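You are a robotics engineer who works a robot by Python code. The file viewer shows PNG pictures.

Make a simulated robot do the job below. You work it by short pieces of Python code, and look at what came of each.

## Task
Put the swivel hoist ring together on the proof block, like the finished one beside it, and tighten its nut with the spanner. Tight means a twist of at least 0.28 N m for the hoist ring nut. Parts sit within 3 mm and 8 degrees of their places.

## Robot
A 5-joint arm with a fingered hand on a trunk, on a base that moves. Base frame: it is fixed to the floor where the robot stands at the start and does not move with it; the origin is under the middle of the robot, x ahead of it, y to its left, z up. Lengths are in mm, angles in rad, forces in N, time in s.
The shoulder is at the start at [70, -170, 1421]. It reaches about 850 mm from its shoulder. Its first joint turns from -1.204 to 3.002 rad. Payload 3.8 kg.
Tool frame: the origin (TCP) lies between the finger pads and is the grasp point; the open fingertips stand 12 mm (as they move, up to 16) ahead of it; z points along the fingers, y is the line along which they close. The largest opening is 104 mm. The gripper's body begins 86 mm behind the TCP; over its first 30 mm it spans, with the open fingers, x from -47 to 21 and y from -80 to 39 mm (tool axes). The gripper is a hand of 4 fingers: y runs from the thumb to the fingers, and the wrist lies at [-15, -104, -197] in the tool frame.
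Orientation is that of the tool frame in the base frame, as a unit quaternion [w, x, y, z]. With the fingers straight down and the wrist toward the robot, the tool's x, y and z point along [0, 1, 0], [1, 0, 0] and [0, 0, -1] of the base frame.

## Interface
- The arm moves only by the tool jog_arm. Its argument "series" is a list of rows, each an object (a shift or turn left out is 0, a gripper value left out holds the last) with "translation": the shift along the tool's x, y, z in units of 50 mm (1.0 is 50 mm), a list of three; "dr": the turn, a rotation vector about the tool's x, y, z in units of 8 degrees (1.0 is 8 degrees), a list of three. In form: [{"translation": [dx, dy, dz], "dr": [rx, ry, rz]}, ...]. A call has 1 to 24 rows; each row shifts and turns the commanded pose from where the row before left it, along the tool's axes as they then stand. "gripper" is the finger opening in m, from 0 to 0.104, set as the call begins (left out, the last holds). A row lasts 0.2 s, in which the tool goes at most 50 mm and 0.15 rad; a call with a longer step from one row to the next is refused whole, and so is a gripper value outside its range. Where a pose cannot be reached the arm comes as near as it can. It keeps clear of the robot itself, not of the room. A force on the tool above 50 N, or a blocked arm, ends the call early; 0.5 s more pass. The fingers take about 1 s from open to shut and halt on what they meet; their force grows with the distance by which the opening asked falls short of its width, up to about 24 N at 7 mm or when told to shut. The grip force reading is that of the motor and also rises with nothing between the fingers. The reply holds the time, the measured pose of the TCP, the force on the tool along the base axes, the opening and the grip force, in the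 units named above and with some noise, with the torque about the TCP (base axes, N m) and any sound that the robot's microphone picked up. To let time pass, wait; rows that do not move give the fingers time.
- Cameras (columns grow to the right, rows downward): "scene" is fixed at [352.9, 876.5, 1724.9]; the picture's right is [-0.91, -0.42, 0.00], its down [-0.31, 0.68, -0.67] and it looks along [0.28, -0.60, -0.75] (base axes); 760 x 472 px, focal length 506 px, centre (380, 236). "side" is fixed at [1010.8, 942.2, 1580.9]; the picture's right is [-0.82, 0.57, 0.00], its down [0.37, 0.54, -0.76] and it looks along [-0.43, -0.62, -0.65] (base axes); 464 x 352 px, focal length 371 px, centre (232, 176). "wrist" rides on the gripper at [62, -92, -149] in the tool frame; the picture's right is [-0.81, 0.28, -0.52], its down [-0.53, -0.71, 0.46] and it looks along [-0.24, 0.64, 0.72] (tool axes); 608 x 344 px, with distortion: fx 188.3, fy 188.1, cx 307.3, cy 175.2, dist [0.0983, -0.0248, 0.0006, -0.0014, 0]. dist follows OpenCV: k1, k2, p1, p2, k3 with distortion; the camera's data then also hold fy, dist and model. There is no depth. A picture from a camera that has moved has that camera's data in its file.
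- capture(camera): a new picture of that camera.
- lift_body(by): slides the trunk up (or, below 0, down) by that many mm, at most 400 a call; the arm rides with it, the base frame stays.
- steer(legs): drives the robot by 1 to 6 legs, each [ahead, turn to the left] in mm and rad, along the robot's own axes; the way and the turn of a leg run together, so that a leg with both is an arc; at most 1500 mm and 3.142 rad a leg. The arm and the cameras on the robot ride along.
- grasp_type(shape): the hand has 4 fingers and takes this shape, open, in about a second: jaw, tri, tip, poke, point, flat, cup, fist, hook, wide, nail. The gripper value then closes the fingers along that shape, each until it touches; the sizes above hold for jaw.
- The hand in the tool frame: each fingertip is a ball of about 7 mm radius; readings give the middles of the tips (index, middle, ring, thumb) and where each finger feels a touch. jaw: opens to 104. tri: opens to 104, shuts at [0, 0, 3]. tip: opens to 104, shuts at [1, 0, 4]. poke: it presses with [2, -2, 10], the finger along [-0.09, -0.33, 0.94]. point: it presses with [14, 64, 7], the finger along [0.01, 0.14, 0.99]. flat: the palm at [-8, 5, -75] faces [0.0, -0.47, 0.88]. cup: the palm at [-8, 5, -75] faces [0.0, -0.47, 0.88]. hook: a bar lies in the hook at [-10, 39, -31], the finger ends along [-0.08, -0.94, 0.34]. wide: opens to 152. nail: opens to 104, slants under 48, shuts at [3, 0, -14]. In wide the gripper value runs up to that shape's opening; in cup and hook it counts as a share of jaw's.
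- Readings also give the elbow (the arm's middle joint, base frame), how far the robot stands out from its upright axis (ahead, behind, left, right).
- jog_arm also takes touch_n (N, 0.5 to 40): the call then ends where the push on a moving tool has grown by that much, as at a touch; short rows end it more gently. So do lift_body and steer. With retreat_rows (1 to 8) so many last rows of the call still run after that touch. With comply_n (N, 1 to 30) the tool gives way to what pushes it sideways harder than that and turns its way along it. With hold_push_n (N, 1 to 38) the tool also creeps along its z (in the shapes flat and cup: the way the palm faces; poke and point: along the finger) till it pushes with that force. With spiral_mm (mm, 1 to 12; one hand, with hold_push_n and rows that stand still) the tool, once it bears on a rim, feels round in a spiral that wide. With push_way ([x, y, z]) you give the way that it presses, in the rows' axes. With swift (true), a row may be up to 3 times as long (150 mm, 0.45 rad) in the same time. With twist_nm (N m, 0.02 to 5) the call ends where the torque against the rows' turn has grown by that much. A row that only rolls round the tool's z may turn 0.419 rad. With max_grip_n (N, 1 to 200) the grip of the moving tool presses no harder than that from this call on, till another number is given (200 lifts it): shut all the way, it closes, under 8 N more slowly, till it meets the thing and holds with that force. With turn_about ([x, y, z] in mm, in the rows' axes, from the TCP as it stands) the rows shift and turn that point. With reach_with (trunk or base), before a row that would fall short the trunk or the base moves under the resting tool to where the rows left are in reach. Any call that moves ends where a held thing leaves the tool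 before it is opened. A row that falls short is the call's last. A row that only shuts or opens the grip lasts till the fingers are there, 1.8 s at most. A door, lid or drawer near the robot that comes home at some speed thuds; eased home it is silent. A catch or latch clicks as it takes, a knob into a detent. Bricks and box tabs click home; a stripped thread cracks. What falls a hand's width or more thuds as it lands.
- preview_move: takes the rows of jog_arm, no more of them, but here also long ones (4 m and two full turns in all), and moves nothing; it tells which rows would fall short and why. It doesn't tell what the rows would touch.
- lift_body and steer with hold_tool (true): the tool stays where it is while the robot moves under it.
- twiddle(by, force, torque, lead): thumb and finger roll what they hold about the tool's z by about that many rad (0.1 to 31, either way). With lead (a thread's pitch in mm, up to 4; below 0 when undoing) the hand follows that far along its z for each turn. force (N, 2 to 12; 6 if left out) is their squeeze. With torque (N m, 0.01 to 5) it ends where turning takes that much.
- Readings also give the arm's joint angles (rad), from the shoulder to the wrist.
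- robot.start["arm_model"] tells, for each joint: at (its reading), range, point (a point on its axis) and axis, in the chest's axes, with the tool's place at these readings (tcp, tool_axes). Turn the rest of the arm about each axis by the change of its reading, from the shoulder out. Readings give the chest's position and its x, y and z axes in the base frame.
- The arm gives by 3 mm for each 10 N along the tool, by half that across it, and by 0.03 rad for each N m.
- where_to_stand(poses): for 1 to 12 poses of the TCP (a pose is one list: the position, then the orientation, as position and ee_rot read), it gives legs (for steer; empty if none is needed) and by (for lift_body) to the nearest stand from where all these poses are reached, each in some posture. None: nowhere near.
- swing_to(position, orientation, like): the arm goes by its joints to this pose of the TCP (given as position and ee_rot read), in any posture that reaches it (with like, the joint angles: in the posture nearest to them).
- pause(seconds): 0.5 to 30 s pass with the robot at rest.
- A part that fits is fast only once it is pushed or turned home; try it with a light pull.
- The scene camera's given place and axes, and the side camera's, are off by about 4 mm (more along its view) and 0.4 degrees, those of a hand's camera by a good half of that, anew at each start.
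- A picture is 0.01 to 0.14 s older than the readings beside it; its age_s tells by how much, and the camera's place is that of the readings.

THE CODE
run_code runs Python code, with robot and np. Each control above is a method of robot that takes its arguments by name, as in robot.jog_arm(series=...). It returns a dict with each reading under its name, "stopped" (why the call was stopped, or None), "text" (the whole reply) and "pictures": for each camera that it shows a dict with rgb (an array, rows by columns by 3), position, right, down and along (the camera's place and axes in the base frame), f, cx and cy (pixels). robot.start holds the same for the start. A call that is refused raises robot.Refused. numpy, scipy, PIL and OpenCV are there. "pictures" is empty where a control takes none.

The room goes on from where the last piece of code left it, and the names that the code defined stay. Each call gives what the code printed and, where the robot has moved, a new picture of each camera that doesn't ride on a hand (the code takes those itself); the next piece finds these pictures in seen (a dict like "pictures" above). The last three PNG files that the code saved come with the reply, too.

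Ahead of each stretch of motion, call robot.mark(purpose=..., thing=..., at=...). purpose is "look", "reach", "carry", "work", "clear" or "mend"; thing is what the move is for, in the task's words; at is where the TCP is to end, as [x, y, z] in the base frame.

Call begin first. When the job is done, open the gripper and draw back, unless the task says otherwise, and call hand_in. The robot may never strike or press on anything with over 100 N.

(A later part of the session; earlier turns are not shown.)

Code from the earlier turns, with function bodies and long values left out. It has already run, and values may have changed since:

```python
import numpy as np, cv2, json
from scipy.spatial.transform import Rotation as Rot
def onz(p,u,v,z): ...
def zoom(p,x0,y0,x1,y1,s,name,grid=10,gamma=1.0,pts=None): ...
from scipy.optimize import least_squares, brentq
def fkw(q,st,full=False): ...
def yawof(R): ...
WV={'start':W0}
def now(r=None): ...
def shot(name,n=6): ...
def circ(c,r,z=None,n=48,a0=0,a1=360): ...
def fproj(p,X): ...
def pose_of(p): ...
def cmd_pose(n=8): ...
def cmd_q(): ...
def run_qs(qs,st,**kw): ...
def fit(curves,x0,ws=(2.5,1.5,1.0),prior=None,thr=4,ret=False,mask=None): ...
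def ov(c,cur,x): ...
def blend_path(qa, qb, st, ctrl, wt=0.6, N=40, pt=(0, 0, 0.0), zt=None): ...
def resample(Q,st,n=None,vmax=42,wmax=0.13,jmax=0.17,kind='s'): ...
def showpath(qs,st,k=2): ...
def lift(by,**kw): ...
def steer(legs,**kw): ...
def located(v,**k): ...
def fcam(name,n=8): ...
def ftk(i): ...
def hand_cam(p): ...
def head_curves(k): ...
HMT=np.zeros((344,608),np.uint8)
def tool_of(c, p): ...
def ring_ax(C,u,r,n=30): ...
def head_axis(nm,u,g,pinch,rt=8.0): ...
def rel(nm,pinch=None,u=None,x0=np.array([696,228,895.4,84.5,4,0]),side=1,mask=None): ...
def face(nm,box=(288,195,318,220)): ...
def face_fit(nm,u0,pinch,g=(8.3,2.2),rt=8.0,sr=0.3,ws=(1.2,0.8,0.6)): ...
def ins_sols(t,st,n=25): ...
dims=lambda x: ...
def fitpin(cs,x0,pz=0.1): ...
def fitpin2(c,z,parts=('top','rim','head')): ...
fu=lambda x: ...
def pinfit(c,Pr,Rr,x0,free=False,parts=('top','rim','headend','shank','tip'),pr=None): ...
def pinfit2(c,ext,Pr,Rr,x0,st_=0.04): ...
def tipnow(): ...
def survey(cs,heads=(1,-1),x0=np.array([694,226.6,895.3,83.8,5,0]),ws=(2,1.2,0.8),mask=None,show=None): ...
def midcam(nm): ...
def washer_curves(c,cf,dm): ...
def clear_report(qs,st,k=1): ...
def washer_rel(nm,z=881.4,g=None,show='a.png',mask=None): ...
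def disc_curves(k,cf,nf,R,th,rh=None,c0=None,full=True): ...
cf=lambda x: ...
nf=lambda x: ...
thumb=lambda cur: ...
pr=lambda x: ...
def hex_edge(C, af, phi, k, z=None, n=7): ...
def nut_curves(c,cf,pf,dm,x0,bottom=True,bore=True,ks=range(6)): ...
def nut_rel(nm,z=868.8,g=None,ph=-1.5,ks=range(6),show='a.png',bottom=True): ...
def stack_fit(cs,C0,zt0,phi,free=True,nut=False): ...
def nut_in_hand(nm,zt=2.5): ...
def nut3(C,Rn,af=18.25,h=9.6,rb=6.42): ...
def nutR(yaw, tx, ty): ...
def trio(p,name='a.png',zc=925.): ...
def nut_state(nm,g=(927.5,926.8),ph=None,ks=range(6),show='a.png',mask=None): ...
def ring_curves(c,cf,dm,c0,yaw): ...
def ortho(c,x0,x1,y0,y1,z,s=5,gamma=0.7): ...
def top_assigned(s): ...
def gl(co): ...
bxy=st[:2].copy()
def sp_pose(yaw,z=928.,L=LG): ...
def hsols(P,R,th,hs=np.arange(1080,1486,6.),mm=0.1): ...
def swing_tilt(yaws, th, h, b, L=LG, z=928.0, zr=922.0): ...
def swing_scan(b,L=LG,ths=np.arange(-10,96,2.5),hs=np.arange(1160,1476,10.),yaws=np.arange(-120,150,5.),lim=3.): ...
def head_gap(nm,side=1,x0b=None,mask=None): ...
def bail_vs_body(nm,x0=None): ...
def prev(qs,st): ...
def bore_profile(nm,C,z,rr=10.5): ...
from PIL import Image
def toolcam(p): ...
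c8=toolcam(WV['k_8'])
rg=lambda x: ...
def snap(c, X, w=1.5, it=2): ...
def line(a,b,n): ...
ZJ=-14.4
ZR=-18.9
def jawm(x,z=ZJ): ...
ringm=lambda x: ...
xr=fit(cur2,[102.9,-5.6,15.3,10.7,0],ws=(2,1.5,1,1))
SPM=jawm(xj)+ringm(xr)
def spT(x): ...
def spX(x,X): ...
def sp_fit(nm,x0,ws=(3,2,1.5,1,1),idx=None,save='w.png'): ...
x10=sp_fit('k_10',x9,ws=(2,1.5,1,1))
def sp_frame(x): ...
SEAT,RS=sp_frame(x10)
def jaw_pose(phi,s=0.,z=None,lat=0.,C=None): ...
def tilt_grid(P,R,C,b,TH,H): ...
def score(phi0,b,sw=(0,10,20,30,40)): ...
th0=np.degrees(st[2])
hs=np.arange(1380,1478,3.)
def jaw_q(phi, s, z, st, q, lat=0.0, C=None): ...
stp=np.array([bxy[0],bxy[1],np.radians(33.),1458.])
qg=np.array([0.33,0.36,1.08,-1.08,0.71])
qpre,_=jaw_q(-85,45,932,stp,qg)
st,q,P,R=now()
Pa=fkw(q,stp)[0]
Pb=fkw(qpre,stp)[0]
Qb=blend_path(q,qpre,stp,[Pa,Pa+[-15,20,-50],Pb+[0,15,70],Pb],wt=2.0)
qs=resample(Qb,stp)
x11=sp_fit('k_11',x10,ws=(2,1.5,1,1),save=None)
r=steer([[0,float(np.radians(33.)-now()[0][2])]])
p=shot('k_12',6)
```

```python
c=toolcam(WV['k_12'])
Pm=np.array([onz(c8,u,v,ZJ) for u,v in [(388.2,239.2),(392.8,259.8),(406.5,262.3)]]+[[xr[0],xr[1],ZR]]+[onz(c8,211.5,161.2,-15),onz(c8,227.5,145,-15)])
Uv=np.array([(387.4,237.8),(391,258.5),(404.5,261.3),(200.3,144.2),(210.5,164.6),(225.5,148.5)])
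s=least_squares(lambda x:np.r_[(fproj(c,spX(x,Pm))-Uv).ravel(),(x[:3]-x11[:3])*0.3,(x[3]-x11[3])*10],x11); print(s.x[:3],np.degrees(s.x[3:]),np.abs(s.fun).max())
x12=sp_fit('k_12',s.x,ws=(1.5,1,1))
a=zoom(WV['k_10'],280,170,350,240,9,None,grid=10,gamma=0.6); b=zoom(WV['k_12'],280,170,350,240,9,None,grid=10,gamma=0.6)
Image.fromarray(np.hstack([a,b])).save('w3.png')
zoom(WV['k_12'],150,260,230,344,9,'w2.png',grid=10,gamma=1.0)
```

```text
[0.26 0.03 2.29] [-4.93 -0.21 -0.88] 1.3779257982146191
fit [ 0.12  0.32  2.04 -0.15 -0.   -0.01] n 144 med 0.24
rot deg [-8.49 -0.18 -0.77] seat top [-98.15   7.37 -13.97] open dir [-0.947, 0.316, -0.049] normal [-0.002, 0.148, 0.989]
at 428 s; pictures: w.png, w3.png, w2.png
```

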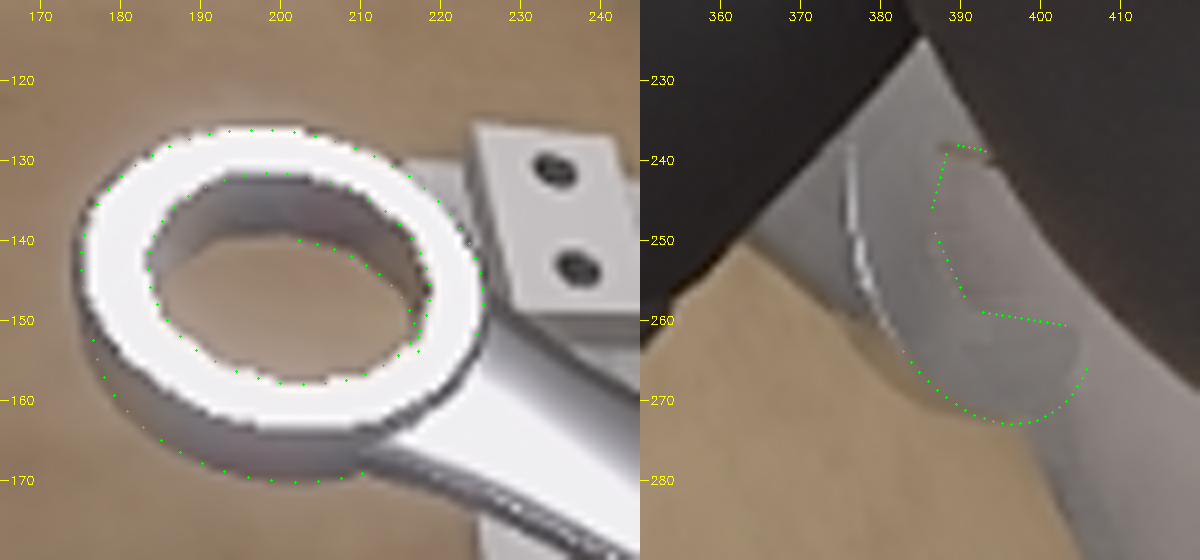

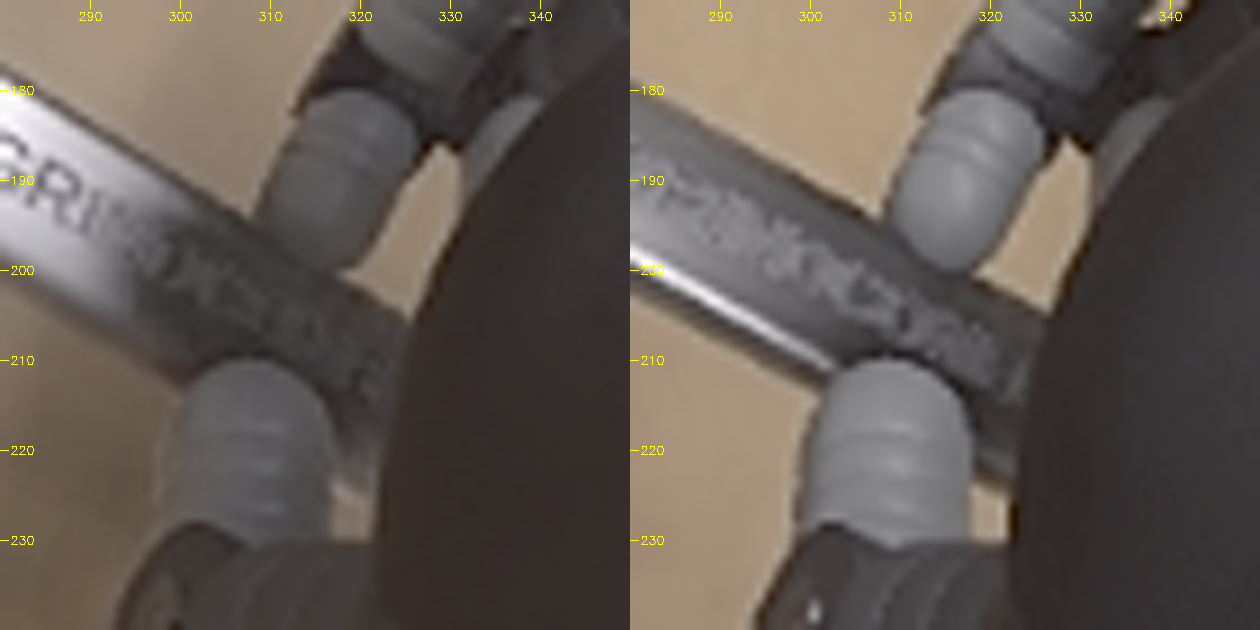

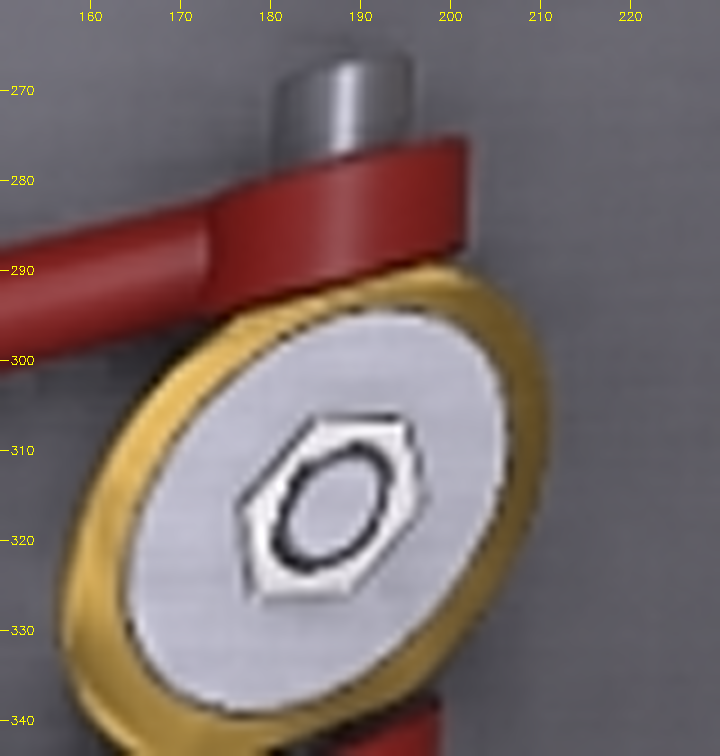

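```python
p=WV['k_12']; c=midcam('k_12')
try:
    cl=located('k_12',mask=HMT); print(cl['position'],c['position']); Pt,Rt=tool_of(cl,p); print('tool by block',Pt,yawof(Rt),pose_of(p)[0],yawof(pose_of(p)[1]))
except Exception as e: print('loc',e); cl=c
for cc in (c,cl):
    cor_px=[(185,305.8),(194.8,306.3),(197,315.5),(188.3,326.3),(178.3,326.3),(176.3,316.5)]
    X=np.array([onz(cc,u,v,924.) for u,v in cor_px]); C=X.mean(0); ang=np.degrees(np.arctan2(*(X-C)[:,1::-1].T)); print(C,np.linalg.norm(X-C,axis=1),ang%60)
    cur=[(cc,(lambda k:lambda x:hex_edge([x[0],x[1],923.5],x[3],x[2],k,n=9))(k)) for k in range(6)]
    xn=fit(cur,[C[0],C[1],(ang%60).mean()+30,18.8],ws=(1.2,0.8,0.8),thr=2); print('flats',xn[2]%60)
zoom(cl,165,295,210,340,16,'w2.png',grid=10,pts=ov(cl,cur,xn))
```

```text
k_12 shift [-0.67  0.13  1.52] turn [ 4.82  5.14 -1.43] n [60, 53, 0, 22, 40, 0, 40, 0] med 0.12
[ 673.18  250.91 1255.91] [ 672.6   251.8  1253.75]
tool by block [ 779.72  282.56 1108.9 ] 50.100010157266574 [ 778.7  283.2 1106.4] 50.12199211570491
[694.99 228.37 924.  ] [11.24 10.58 10.98 10.96 10.56 10.73] [36.66 36.86 37.62 35.33 37.5  38.08]
fit [695.29 227.96  65.5   17.41] n 54 med 0.08
flats 5.497697604261461
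[693.96 228.92 924.  ] [11.3  10.64 11.03 11.01 10.62 10.79] [36.56 36.78 37.55 35.23 37.43 38.02]
fit [694.25 228.51  65.57  17.5 ] n 54 med 0.07
flats 5.571205518396837
at 428 s; pictures: w2.png
```

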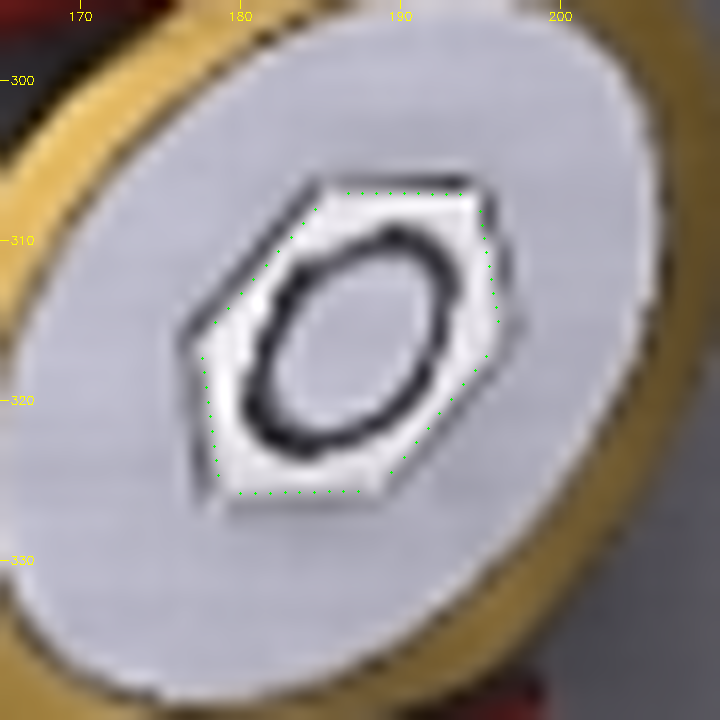

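```python
CMD=list(cmd_pose(8)); st,qc,res=cmd_q(); print(st,qc,res, CMD[0])
SEAT,RS=sp_frame(np.r_[x12[:3],np.radians(-9.2),x12[4:]]); print(SEAT,np.round(RS,3).tolist())
PH0=-84.
for ph,s_,z_ in [(PH0,45,931),(PH0,45,921.3),(PH0,28,921.3),(PH0,14,921.3),(PH0,0,921.3),(PH0-15,0,921.3),(PH0-30,0,921.3),(PH0-45,0,921.3),(PH0-60,0,921.3)]:
    qq,e=jaw_q(ph,s_,z_,st,qpre); print(ph,s_,z_,qq,'roll,pitch,yaw err',e,fkw(qq,st)[0])
qpre,_=jaw_q(PH0,45,931,st,qpre)
Pa=fkw(qc,st)[0]; Pb=fkw(qpre,st)[0]
Qb=blend_path(qc,qpre,st,[Pa,Pa+[-15,20,-50],Pb+[0,15,70],Pb],wt=3.0)
qs=resample(Qb,st,n=24); showpath(qs,st,2); print(prev(qs,st))
for x in qs[-8:]:
    p_,R_=fkw(x,st); print('jaw',(p_+R_@SEAT).round(),'ring',(p_+R_@np.array([102,-5,-10])).round())
```

```text
[ 144.05  404.2     0.57 1458.91] [-0.87  1.96  1.64  0.12  1.72] [ 0.65  0.41 -0.78  0.33  0.04  0.16] [ 778.89  281.64 1107.4 ]
[-98.12   7.95 -10.13] [[-0.947, -0.32, 0.009], [0.317, -0.935, 0.16], [-0.043, 0.154, 0.987]]
-84.0 45 931 [ 0.02  0.35  1.63 -1.32  0.84] roll,pitch,yaw err [-0.33  0.68  0.  ] [701.39 370.98 922.41]
-84.0 45 921.3 [ 0.02  0.34  1.59 -1.29  0.84] roll,pitch,yaw err [-0.48  0.98  0.  ] [701.37 371.02 913.15]
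-84.0 28 921.3 [ 0.    0.37  1.6  -1.27  0.85] roll,pitch,yaw err [ 0.2 -0.4 -0. ] [703.28 353.91 911.11]
-84.0 14 921.3 [-0.02  0.4   1.6  -1.25  0.86] roll,pitch,yaw err [ 0.76 -1.5  -0.  ] [704.87 339.79 909.48]
-84.0 0 921.3 [-0.04  0.42  1.59 -1.23  0.87] roll,pitch,yaw err [ 1.34 -2.58 -0.  ] [706.48 325.65 907.91]
-99.0 0 921.3 [ 0.06  0.43  1.49 -1.32  1.07] roll,pitch,yaw err [ 0.02 -0.03 -0.  ] [731.04 319.62 911.65]
-114.0 0 921.3 [ 0.16  0.44  1.37 -1.39  1.27] roll,pitch,yaw err [-1.23  1.26  0.  ] [753.29 307.15 913.34]
-129.0 0 921.3 [ 0.25  0.46  1.23 -1.45  1.47] roll,pitch,yaw err [-1.99  1.57  0.  ] [771.59 289.2  913.55]
-144.0 0 921.3 [ 0.34  0.47  1.08 -1.5   1.66] roll,pitch,yaw err [-1.98  1.22 -0.  ] [784.63 267.   912.97]
  P [ 777.  279. 1104.] z [ 0.05  0.04 -1.  ] yaw 47 q [-0.83  1.87  1.69  0.05  1.68] elb [ 548.   77. 1505.]
  P [ 773.  278. 1101.] z [ 0.11  0.1  -0.99] yaw 42 q [-0.76  1.74  1.75 -0.06  1.62] elb [ 526.   50. 1479.]
  P [ 768.  281. 1096.] z [ 0.19  0.15 -0.97] yaw 36 q [-0.68  1.57  1.83 -0.21  1.54] elb [ 497.   26. 1440.]
  P [ 764.  286. 1090.] z [ 0.27  0.18 -0.95] yaw 27 q [-0.59  1.38  1.9  -0.38  1.45] elb [ 464.   13. 1388.]
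  P [ 760.  292. 1080.] z [ 0.32  0.17 -0.93] yaw 17 q [-0.49  1.17  1.95 -0.57  1.35] elb [ 432.   17. 1327.]
  P [ 756.  301. 1067.] z [ 0.33  0.14 -0.93] yaw 6 q [-0.37  0.95  1.99 -0.8   1.24] elb [ 406.   43. 1265.]
  P [ 751.  314. 1051.] z [ 0.27  0.09 -0.96] yaw -4 q [-0.24  0.76  1.99 -1.04  1.13] elb [ 395.   86. 1213.]
  P [ 742.  329. 1034.] z [ 0.16  0.04 -0.99] yaw -10 q [-0.12  0.61  1.96 -1.27  1.02] elb [ 397.  134. 1179.]
  P [ 731.  344. 1016.] z [ 0.01  0.01 -1.  ] yaw -14 q [-0.01  0.5   1.89 -1.44  0.94] elb [ 405.  176. 1161.]
  P [715. 362. 985.] z [-0.12  0.01 -0.99] yaw -15 q [ 0.05  0.41  1.79 -1.5   0.88] elb [ 405.  210. 1150.]
  P [705. 372. 949.] z [-0.16  0.03 -0.99] yaw -14 q [ 0.04  0.36  1.7  -1.42  0.85] elb [ 395.  221. 1143.]
  P [701. 371. 922.] z [-0.16  0.04 -0.99] yaw -13 q [ 0.02  0.35  1.63 -1.32  0.84] elb [ 388.  222. 1141.]
every row is in reach
jaw [ 723.  238. 1032.] ring [ 753.  436. 1040.]
jaw [ 715.  246. 1024.] ring [ 750.  444. 1027.]
jaw [ 706.  256. 1013.] ring [ 746.  452. 1012.]
jaw [699. 265. 995.] ring [738. 462. 993.]
jaw [693. 272. 977.] ring [732. 469. 975.]
jaw [691. 275. 959.] ring [726. 472. 959.]
jaw [689. 275. 943.] ring [723. 472. 945.]
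jaw [689. 273. 931.] ring [721. 471. 933.]
at 428 s; pictures: scene, side
```

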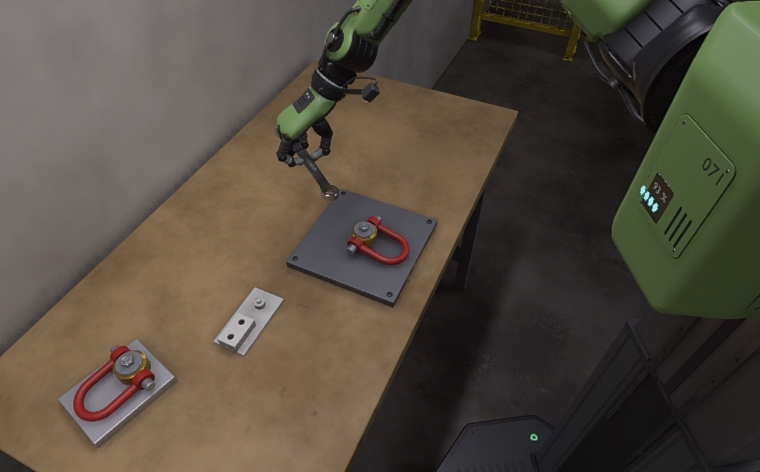

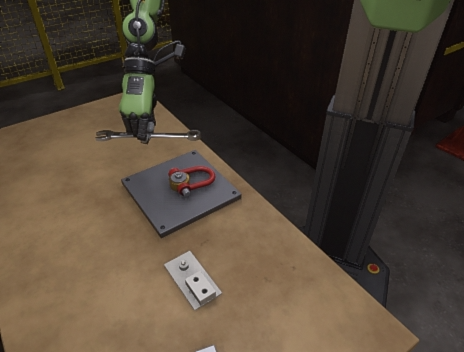

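```python
robot.mark(purpose='carry',thing='spanner',at=[701,371,922])
r=run_qs(qs,st,tail=1)
p=shot('n_0',6)
Image.fromarray(p['rgb']).resize((1216,688),Image.LANCZOS).save('w2.png')
x13=sp_fit('n_0',x12,ws=(2.5,1.5,1,1))
print(r['fingertips'])
```

```text
Traceback (most recent call last):
  File "code201", line 2, in <module>
    r=run_qs(qs,st,tail=1)
  File "code30", line 22, in run_qs
    return run_poses([fkw(x,st) for x in qs],**kw)
  File "code44", line 8, in run_poses
    t=robot.preview_move(series=rows)['text']; assert t.startswith('every row'),t
      ~~~~~~~~~~~~~~~~~~^^^^^^^^^^^^^
Refused: the rows must be a list of 1 to 24 entries
at 428 s; pictures: none, as the robot has not moved
```

```python
r=run_qs(qs,st)
p=shot('n_0',6)
Image.fromarray(p['rgb']).resize((1216,688),Image.LANCZOS).save('w2.png')
x13=sp_fit('n_0',x12,ws=(2.5,1.5,1,1))
print(r['fingertips'])
```

```text
t 433.1 P [701.2 372.3 922.3] yaw -12.3 z [-0.166, 0.038, -0.985] F [-0.3, -0.5, -2.4] T [0.0, 0.01, 0.04] grip 11.6/9.9 h 1460.6 stop None err [-0.19  1.32 -0.11] [0.001, 0.001, 0.006]
   > touch: [[1.8, 9.1, -12.6], -, -, [1.2, -9.1, -9.1]]
   > joints allow a turn about the tool's z of: [0.0, 0.0]
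fit [-0.68  0.16  1.79 -0.12  0.01 -0.03] n 156 med 0.14
rot deg [-7.02  0.81 -1.66] seat top [-98.85   9.   -12.35] open dir [-0.943, 0.333, -0.026] normal [0.016, 0.122, 0.992]
[[3.7, 12.4, -13.1], [-8.4, -2.7, -57.4], [-24.9, -4.5, -63.8], [2.0, -14.7, -15.1]]
at 433 s; pictures: scene, side, w2.png, w.png
```

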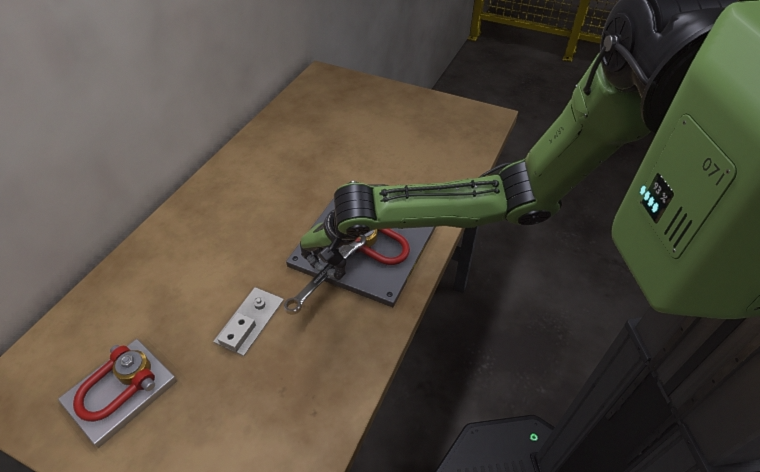

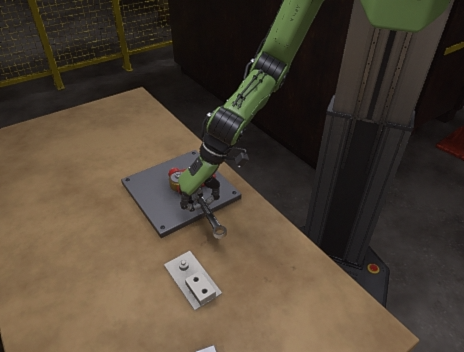

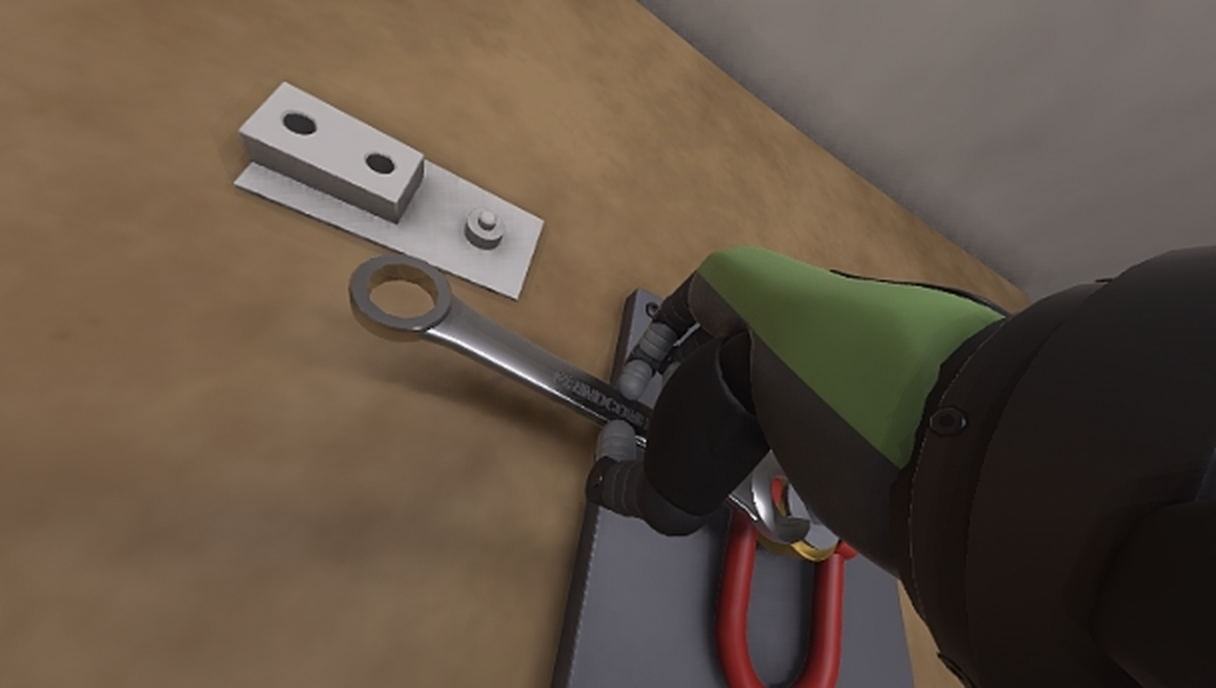

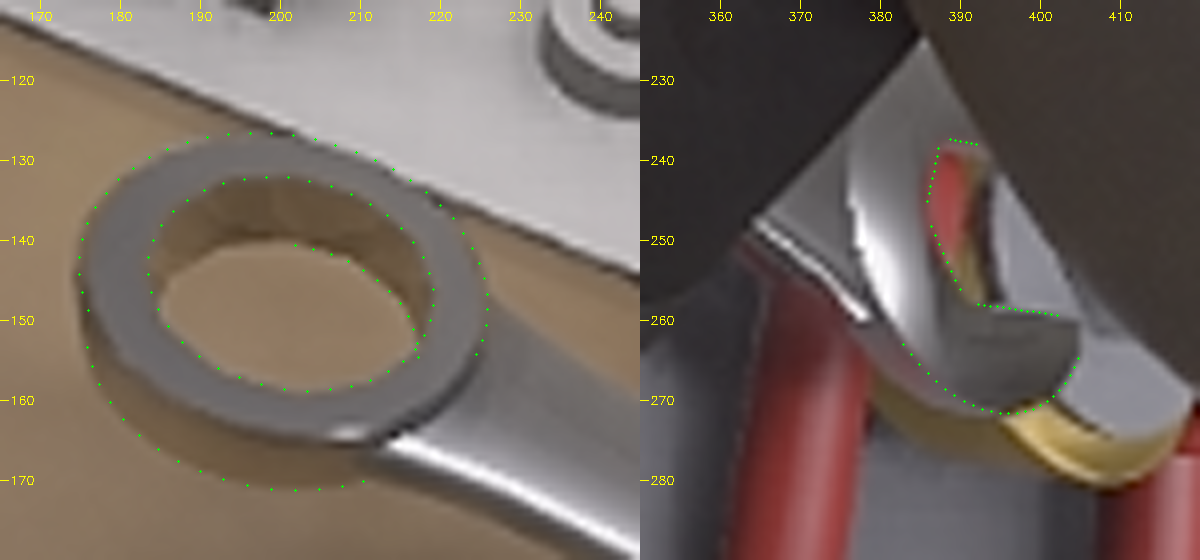

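```python
p=WV['n_0']; P,R=pose_of(p); SEAT,RS=sp_frame(x13)
print('by reading: seat',P+R@SEAT,'axes',np.round(R@RS,3).tolist(),'phi',np.degrees(np.arctan2((R@RS)[1,0],(R@RS)[0,0])))
c=midcam('n_0')
pts=np.vstack([fproj(c,circ([693.8,228.5,915.7],20.9,n=40)),fproj(c,circ([693.8,228.5,907.5],27.8,n=40))])
zoom(c,360,220,440,300,10,'w.png',grid=10,gamma=0.8,pts=pts)
S=fcam('scene',6); D=fcam('side',6)
Xs=np.vstack([spX(x13,m) for m in SPM[:7]])@R.T+P
a=zoom(S,275,220,385,325,8,None,grid=10,gamma=0.7,pts=fproj(S,Xs)); b=zoom(S,275,220,385,325,8,None,grid=10,gamma=0.7)
Image.fromarray(np.hstack([a,b])).save('s.png')
a=zoom(D,160,160,235,245,10,None,grid=10,gamma=0.7,pts=fproj(D,Xs)); b=zoom(D,160,160,235,245,10,None,grid=10,gamma=0.7)
Image.fromarray(np.hstack([a,b])).save('d.png')
```

```text
by reading: seat [690.67 273.52 928.8 ] axes [[0.123, -0.991, -0.042], [-0.991, -0.125, 0.038], [-0.043, 0.037, -0.998]] phi -82.9067890370728
at 433 s; pictures: w.png, s.png, d.png
```

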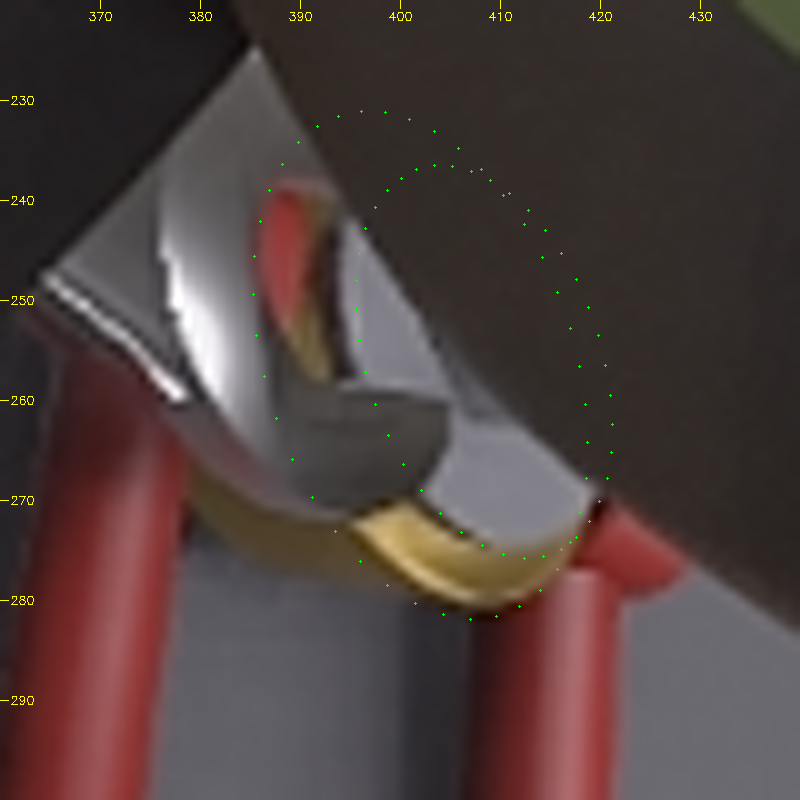

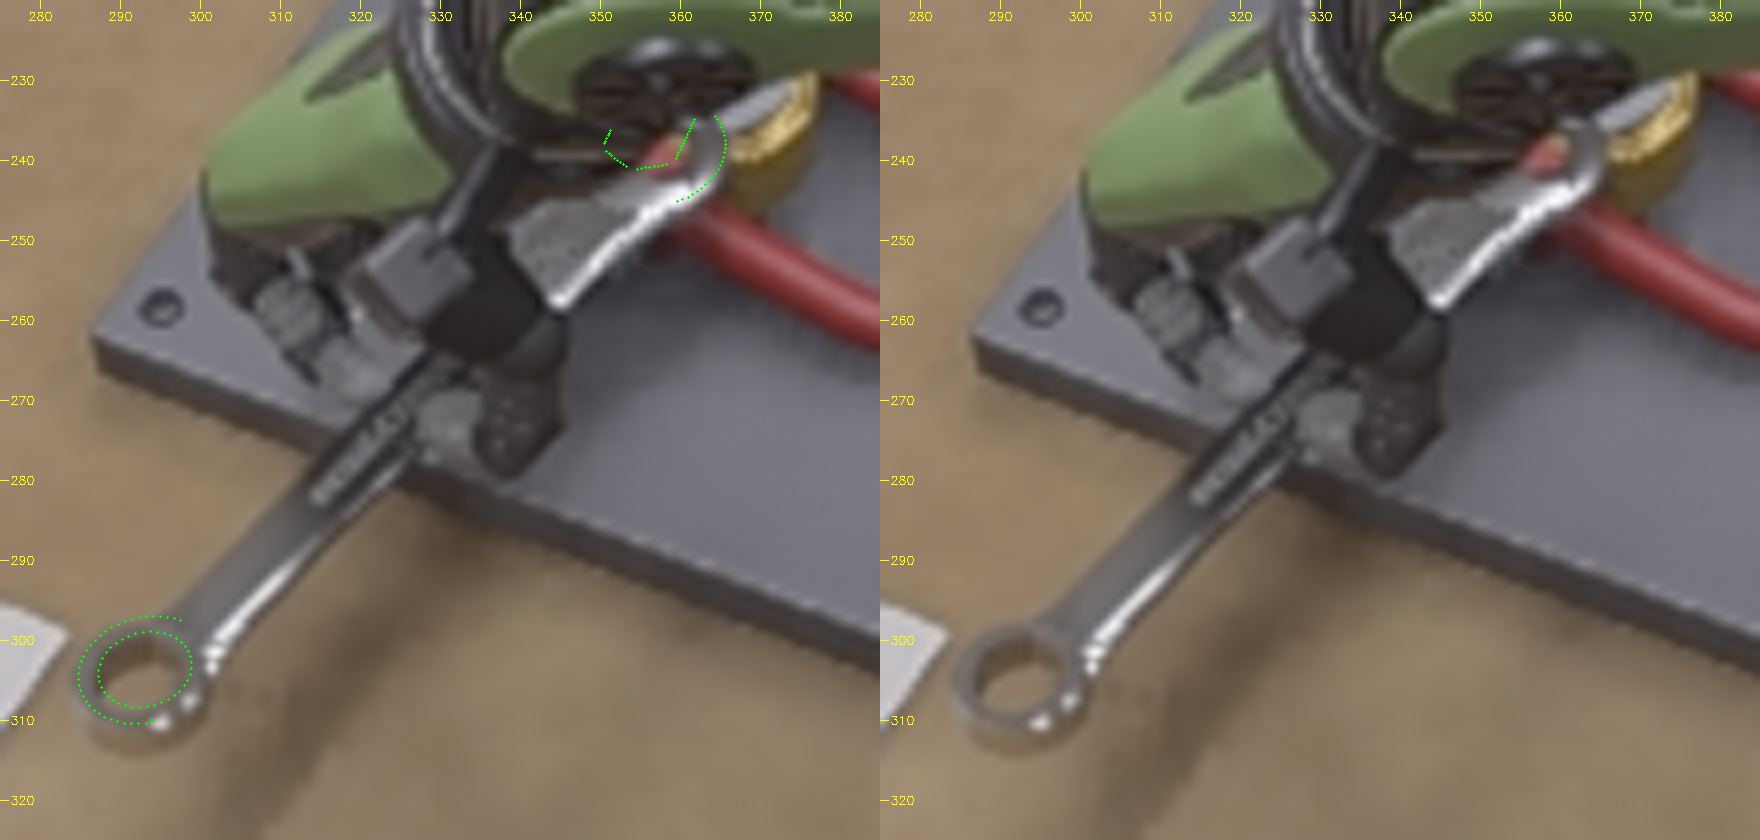

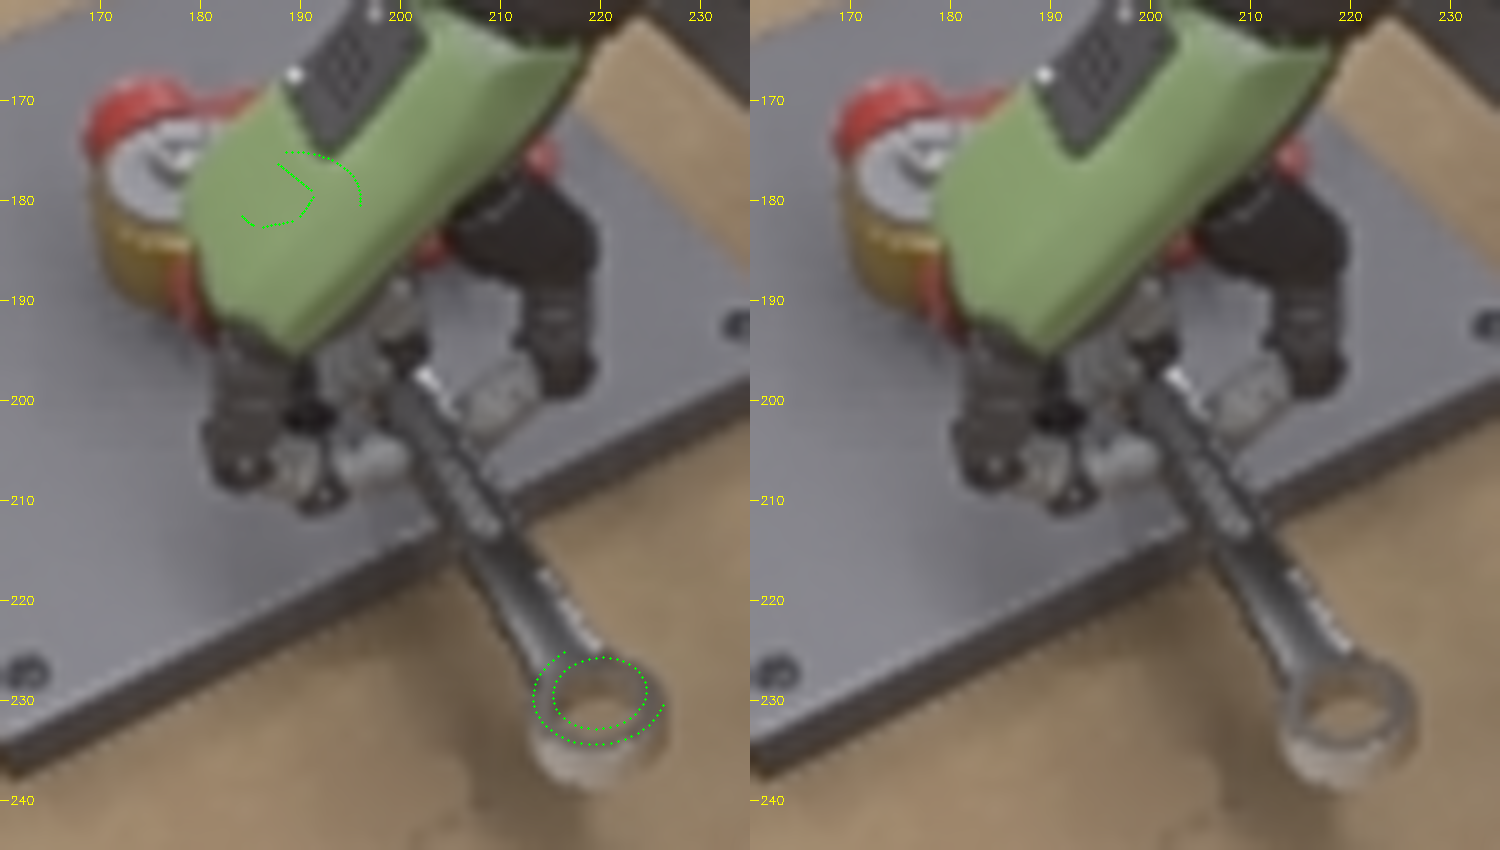

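```python
cl=located('n_0',mask=HMT); Pt,Rt=tool_of(cl,p); print('tool by block',Pt,'reading',P,'turn',np.degrees(Rot.from_matrix(Rt@R.T).as_rotvec()))
print('seat by block',Pt+Rt@SEAT,'ring',Pt+Rt@spX(x13,np.array([xr[0],xr[1],ZR])),'ring by reading',P+R@spX(x13,np.array([xr[0],xr[1],ZR])))
W=lambda m,d: spX(x13,m)@R.T+P+d
ro=circ([xr[0],xr[1],ZR],xr[2],a0=-120,a1=120,n=30); ri=SPM[6]; rb=circ([xr[0],xr[1],ZR+12],xr[2],a0=-50,a1=50,n=14)
cur=[(S,lambda d:W(ri,d)),(D,lambda d:W(ri,d)),(S,lambda d:W(rb,d)),(D,lambda d:W(rb,d))]
d=fit(cur,[0,1,-2],ws=(1.5,1,1),thr=2)
curj=[(S,lambda d:W(SPM[4][:14],d)),(S,lambda d:W(SPM[0][:8],d)),(S,lambda d:W(SPM[2],d))]
dj=fit(curj,d,ws=(1.2,1,1),thr=2,prior=lambda y:(y-d)*0.2)
a=zoom(S,278,292,308,322,20,None,grid=10,gamma=0.7,pts=ov(S,cur,d)); b=zoom(D,205,215,235,245,20,None,grid=10,gamma=0.7,pts=ov(D,cur,d)); e=zoom(S,348,224,378,254,20,None,grid=10,gamma=0.7,pts=ov(S,curj,dj))
Image.fromarray(np.hstack([a,b,e])).save('s.png')
# washer / body in the hand camera
cw=[(cl,lambda x:circ([x[0],x[1],915.7],x[2],a0=-185,a1=-115,n=14)),(cl,lambda x:circ([x[0],x[1],915.7],x[2],a0=60,a1=120,n=12)),(cl,lambda x:circ([x[0],x[1],907.5],27.3,a0=-195,a1=-135,n=12))]
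xw=fit(cw,[693.8,228.5,21.5],ws=(2,1,1),thr=3)
zoom(cl,360,220,440,300,10,'w.png',grid=10,gamma=0.8,pts=np.vstack([ov(cl,cw,xw)]+[fproj(cl,hex_edge([xw[0],xw[1],z],19,6,k)) for k in range(6) for z in (915.7,)]))
```

```text
n_0 shift [-0.66  1.61 -1.98] turn [-1.28  4.29  1.36] n [24, 3, 8, 0, 15, 0, 0, 0] med 0.21
tool by block [701.43 373.51 920.32] reading [701.2 372.3 922.3] turn [-0.1   0.16  0.13]
seat by block [691.14 274.72 927.01] ring [717.55 473.49 939.38] ring by reading [717.5  472.2  941.58]
fit [ 1.24  0.81 -1.81] n 76 med 0.13
fit [-0.89 -0.43 -1.65] n 30 med 0.12
fit [694.75 229.47  21.05] n 26 med 0.17
at 433 s; pictures: s.png, w.png
```

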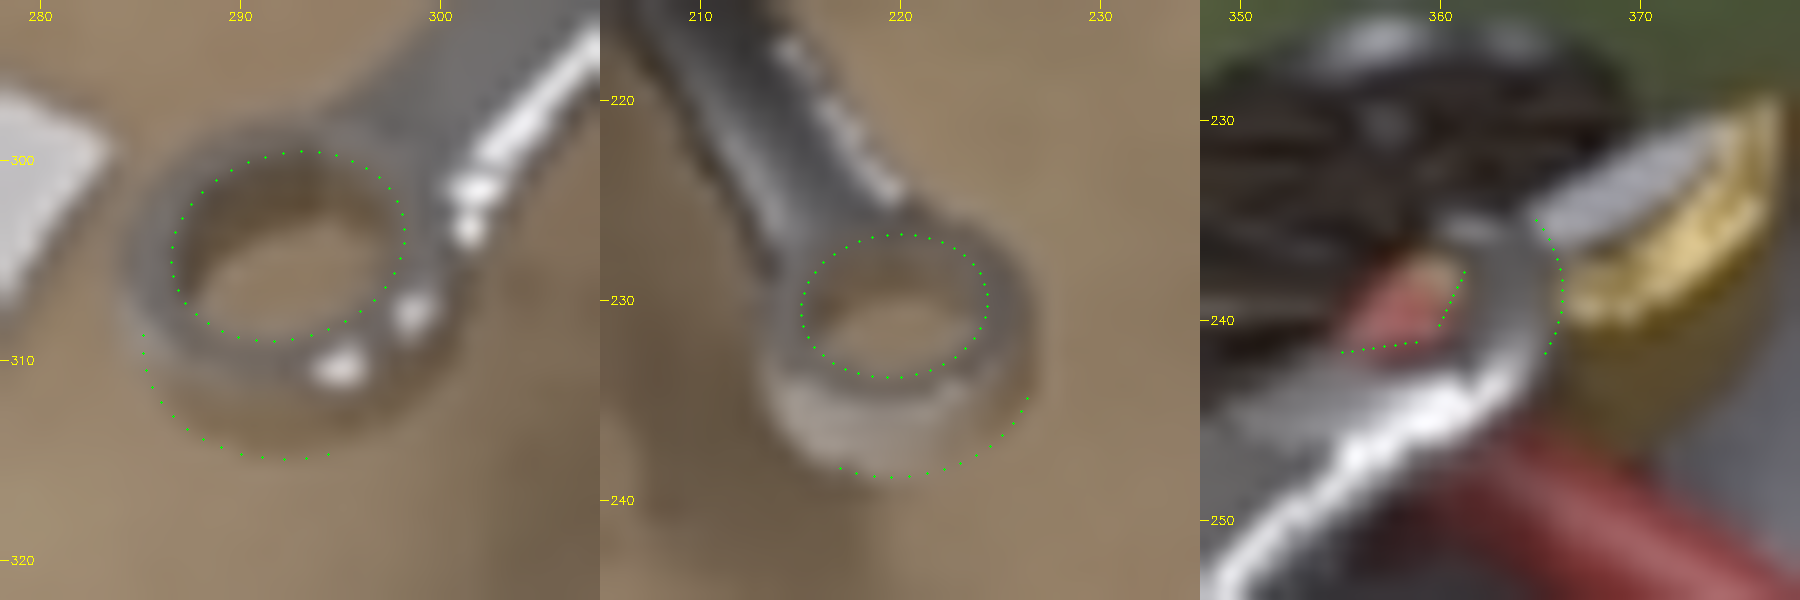

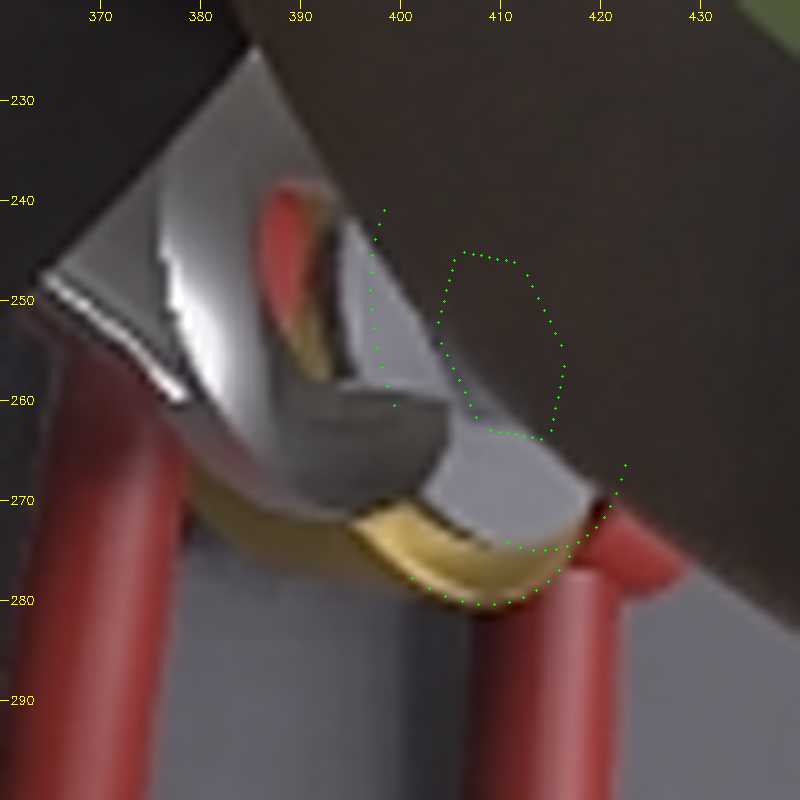

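```python
st,qc,res=cmd_q(); print(st,qc,res,CMD[0])
Pc,Rcmd=fkw(qc,st); print('cmd seat',Pc+Rcmd@SEAT, 'yaw cmd',yawof(Rcmd),'yaw read',yawof(R))
for dh in (0,-15,15):
    s2=st+[0,0,0,dh]; print('dh',dh)
    for ph,s_,z_ in [(PH0,28,921.5),(PH0,14,921.5),(PH0,0,921.5),(PH0-15,0,921.5),(PH0-30,0,921.5),(PH0-45,0,921.5),(PH0-60,0,921.5)]:
        qq,e=jaw_q(ph,s_,z_,s2,qc); print('  ',ph,s_,z_,qq,'roll,pitch,yaw err',e,fkw(qq,s2)[0])
# washer height from several located views
cs_=[located(n_,mask=HMT,verbose=False) for n_ in ('k_12','m_3','m_4')]+[cl]
for c_ in cs_: print(np.round(c_['position']))
```

```text
[ 143.42  403.93    0.57 1459.71] [ 0.02  0.35  1.62 -1.32  0.84] [ 0.01 -0.02  0.01  0.03  0.02  0.01] [701.39 370.98 922.41]
cmd seat [690.26 272.26 929.02] yaw cmd -12.653775763635643 yaw read -12.295755820216442
dh 0
   -84.0 28 921.5 [-0.    0.37  1.61 -1.27  0.87] roll,pitch,yaw err [-0.95  1.85  0.  ] [703.63 354.73 914.42]
   -84.0 14 921.5 [-0.02  0.4   1.61 -1.25  0.88] roll,pitch,yaw err [-0.39  0.74  0.  ] [705.19 340.67 912.78]
   -84.0 0 921.5 [-0.04  0.42  1.6  -1.23  0.89] roll,pitch,yaw err [ 0.18 -0.34 -0.  ] [706.76 326.58 911.19]
   -99.0 0 921.5 [ 0.06  0.43  1.5  -1.33  1.09] roll,pitch,yaw err [-1.49  2.03  0.  ] [731.54 320.29 914.52]
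   -114.0 0 921.5 [ 0.16  0.44  1.37 -1.4   1.29] roll,pitch,yaw err [-2.98  3.09  0.  ] [753.92 307.6  915.72]
   -129.0 0 921.5 [ 0.26  0.46  1.22 -1.46  1.48] roll,pitch,yaw err [-3.9   3.14  0.  ] [772.28 289.46 915.44]
   -144.0 0 921.5 [ 0.35  0.47  1.06 -1.5   1.66] roll,pitch,yaw err [-3.97  2.55 -0.  ] [785.34 267.09 914.42]
dh -15
   -84.0 28 921.5 [-0.    0.38  1.66 -1.32  0.87] roll,pitch,yaw err [-0.68  1.36  0.  ] [703.67 354.67 913.69]
   -84.0 14 921.5 [-0.02  0.41  1.66 -1.3   0.88] roll,pitch,yaw err [-0.11  0.21  0.  ] [705.24 340.59 912.  ]
   -84.0 0 921.5 [-0.04  0.44  1.65 -1.28  0.89] roll,pitch,yaw err [ 0.47 -0.9  -0.  ] [706.83 326.48 910.36]
   -99.0 0 921.5 [ 0.06  0.44  1.55 -1.38  1.09] roll,pitch,yaw err [-1.11  1.53  0.  ] [731.58 320.22 913.82]
   -114.0 0 921.5 [ 0.16  0.45  1.42 -1.45  1.28] roll,pitch,yaw err [-2.53  2.66  0.  ] [753.95 307.54 915.17]
   -129.0 0 921.5 [ 0.25  0.47  1.27 -1.51  1.48] roll,pitch,yaw err [-3.4   2.77  0.  ] [772.3  289.39 915.  ]
   -144.0 0 921.5 [ 0.34  0.48  1.12 -1.56  1.66] roll,pitch,yaw err [-3.43  2.2  -0.  ] [785.34 267.01 914.04]
dh 15
   -84.0 28 921.5 [ 0.    0.36  1.55 -1.22  0.87] roll,pitch,yaw err [-1.2   2.33  0.  ] [703.6  354.78 915.13]
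   -84.0 14 921.5 [-0.02  0.39  1.55 -1.2   0.88] roll,pitch,yaw err [-0.66  1.25  0.  ] [705.14 340.74 913.53]
   -84.0 0 921.5 [-0.03  0.41  1.55 -1.18  0.88] roll,pitch,yaw err [-0.11  0.2   0.  ] [706.7  326.66 911.98]
   -99.0 0 921.5 [ 0.07  0.42  1.44 -1.28  1.09] roll,pitch,yaw err [-1.86  2.52  0.  ] [731.51 320.35 915.2 ]
   -114.0 0 921.5 [ 0.17  0.43  1.31 -1.35  1.29] roll,pitch,yaw err [-3.43  3.53  0.  ] [753.9  307.65 916.27]
   -129.0 0 921.5 [ 0.27  0.44  1.16 -1.41  1.48] roll,pitch,yaw err [-4.4   3.53  0.  ] [772.27 289.52 915.9 ]
   -144.0 0 921.5 [ 0.36  0.46  0.99 -1.44  1.67] roll,pitch,yaw err [-4.53  2.94 -0.  ] [785.34 267.17 914.84]
[ 673.  251. 1256.]
[ 613.  355. 1043.]
[ 599.  392. 1097.]
[ 650.  448. 1081.]
at 433 s; pictures: none, as the robot has not moved
```

```python
CN=np.array([693.7,227.1,921.5]); PH=-84.3
def jq(ph,s_,dz=0.,lat=0.,q=None): return jaw_q(ph,s_,None,st,qc if q is None else q,lat=lat,C=CN+[0,0,dz])[0]
qs=[jq(-83.6,41,5.8),jq(-84,36,3.6),jq(PH,30.5,1.8),jq(PH,25.5,0.5),jq(PH,22,0)]
robot.mark(purpose='carry',thing='spanner',at=[round(float(v)) for v in fkw(jq(PH,0),st)[0]])
r=run_qs(qs,st,touch_n=3,tail=1)
p=shot('n_1',8); x14=sp_fit('n_1',x13,ws=(2,1.5,1,1),save=None)
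P,R=pose_of(p); S1,RS1=sp_frame(x14); print('seat by reading',P+R@S1,'phi',np.degrees(np.arctan2((R@RS1)[1,0],(R@RS1)[0,0])),np.round(R@RS1[:,2],3).tolist())
cl=located('n_1',mask=HMT); Pt,Rt=tool_of(cl,p); print('seat by block',Pt+Rt@S1)
pts=np.vstack([fproj(cl,hex_edge([694,228.6,z],19,6,k)) for k in range(6) for z in (914.3,923.9)]+[fproj(cl,circ([694,228.6,914.3],21,n=40))])
Image.fromarray(np.hstack([zoom(cl,365,220,430,290,12,None,grid=10,gamma=0.7),zoom(cl,365,220,430,290,12,None,grid=10,gamma=0.7,pts=pts)])).save('w.png')
```

```text
t 434.8 P [702.9 349.4 914.2] yaw -13.8 z [-0.141, 0.028, -0.99] F [-0.3, -1.0, -1.7] T [0.02, 0.03, 0.01] grip 11.6/10.6 h 1460.6 stop None err [-1.83  2.05  0.54] [0.004, 0.003, 0.001]
   > touch: [[3.2, 9.3, -13.3], -, -, [1.6, -10.0, -8.7]]
   > joints allow a turn about the tool's z of: [0.0, 0.0]
fit [-0.52  0.28  1.97 -0.13  0.01 -0.03] n 155 med 0.15
rot deg [-7.5   0.64 -1.71] seat top [-98.68   9.16 -12.55] open dir [-0.942, 0.333, -0.031] normal [0.013, 0.13, 0.991]
seat by reading [690.01 251.12 921.89] phi -84.20306449688705 [-0.01, 0.021, -1.0]
n_1 shift [ 2.93  0.02 -5.37] turn [-2.65 15.65 -2.78] n [42, 9, 11, 0, 40, 0, 0, 0] med 0.25
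seat by block [695.6  251.57 917.67]
at 435 s; pictures: scene, side, w.png
```

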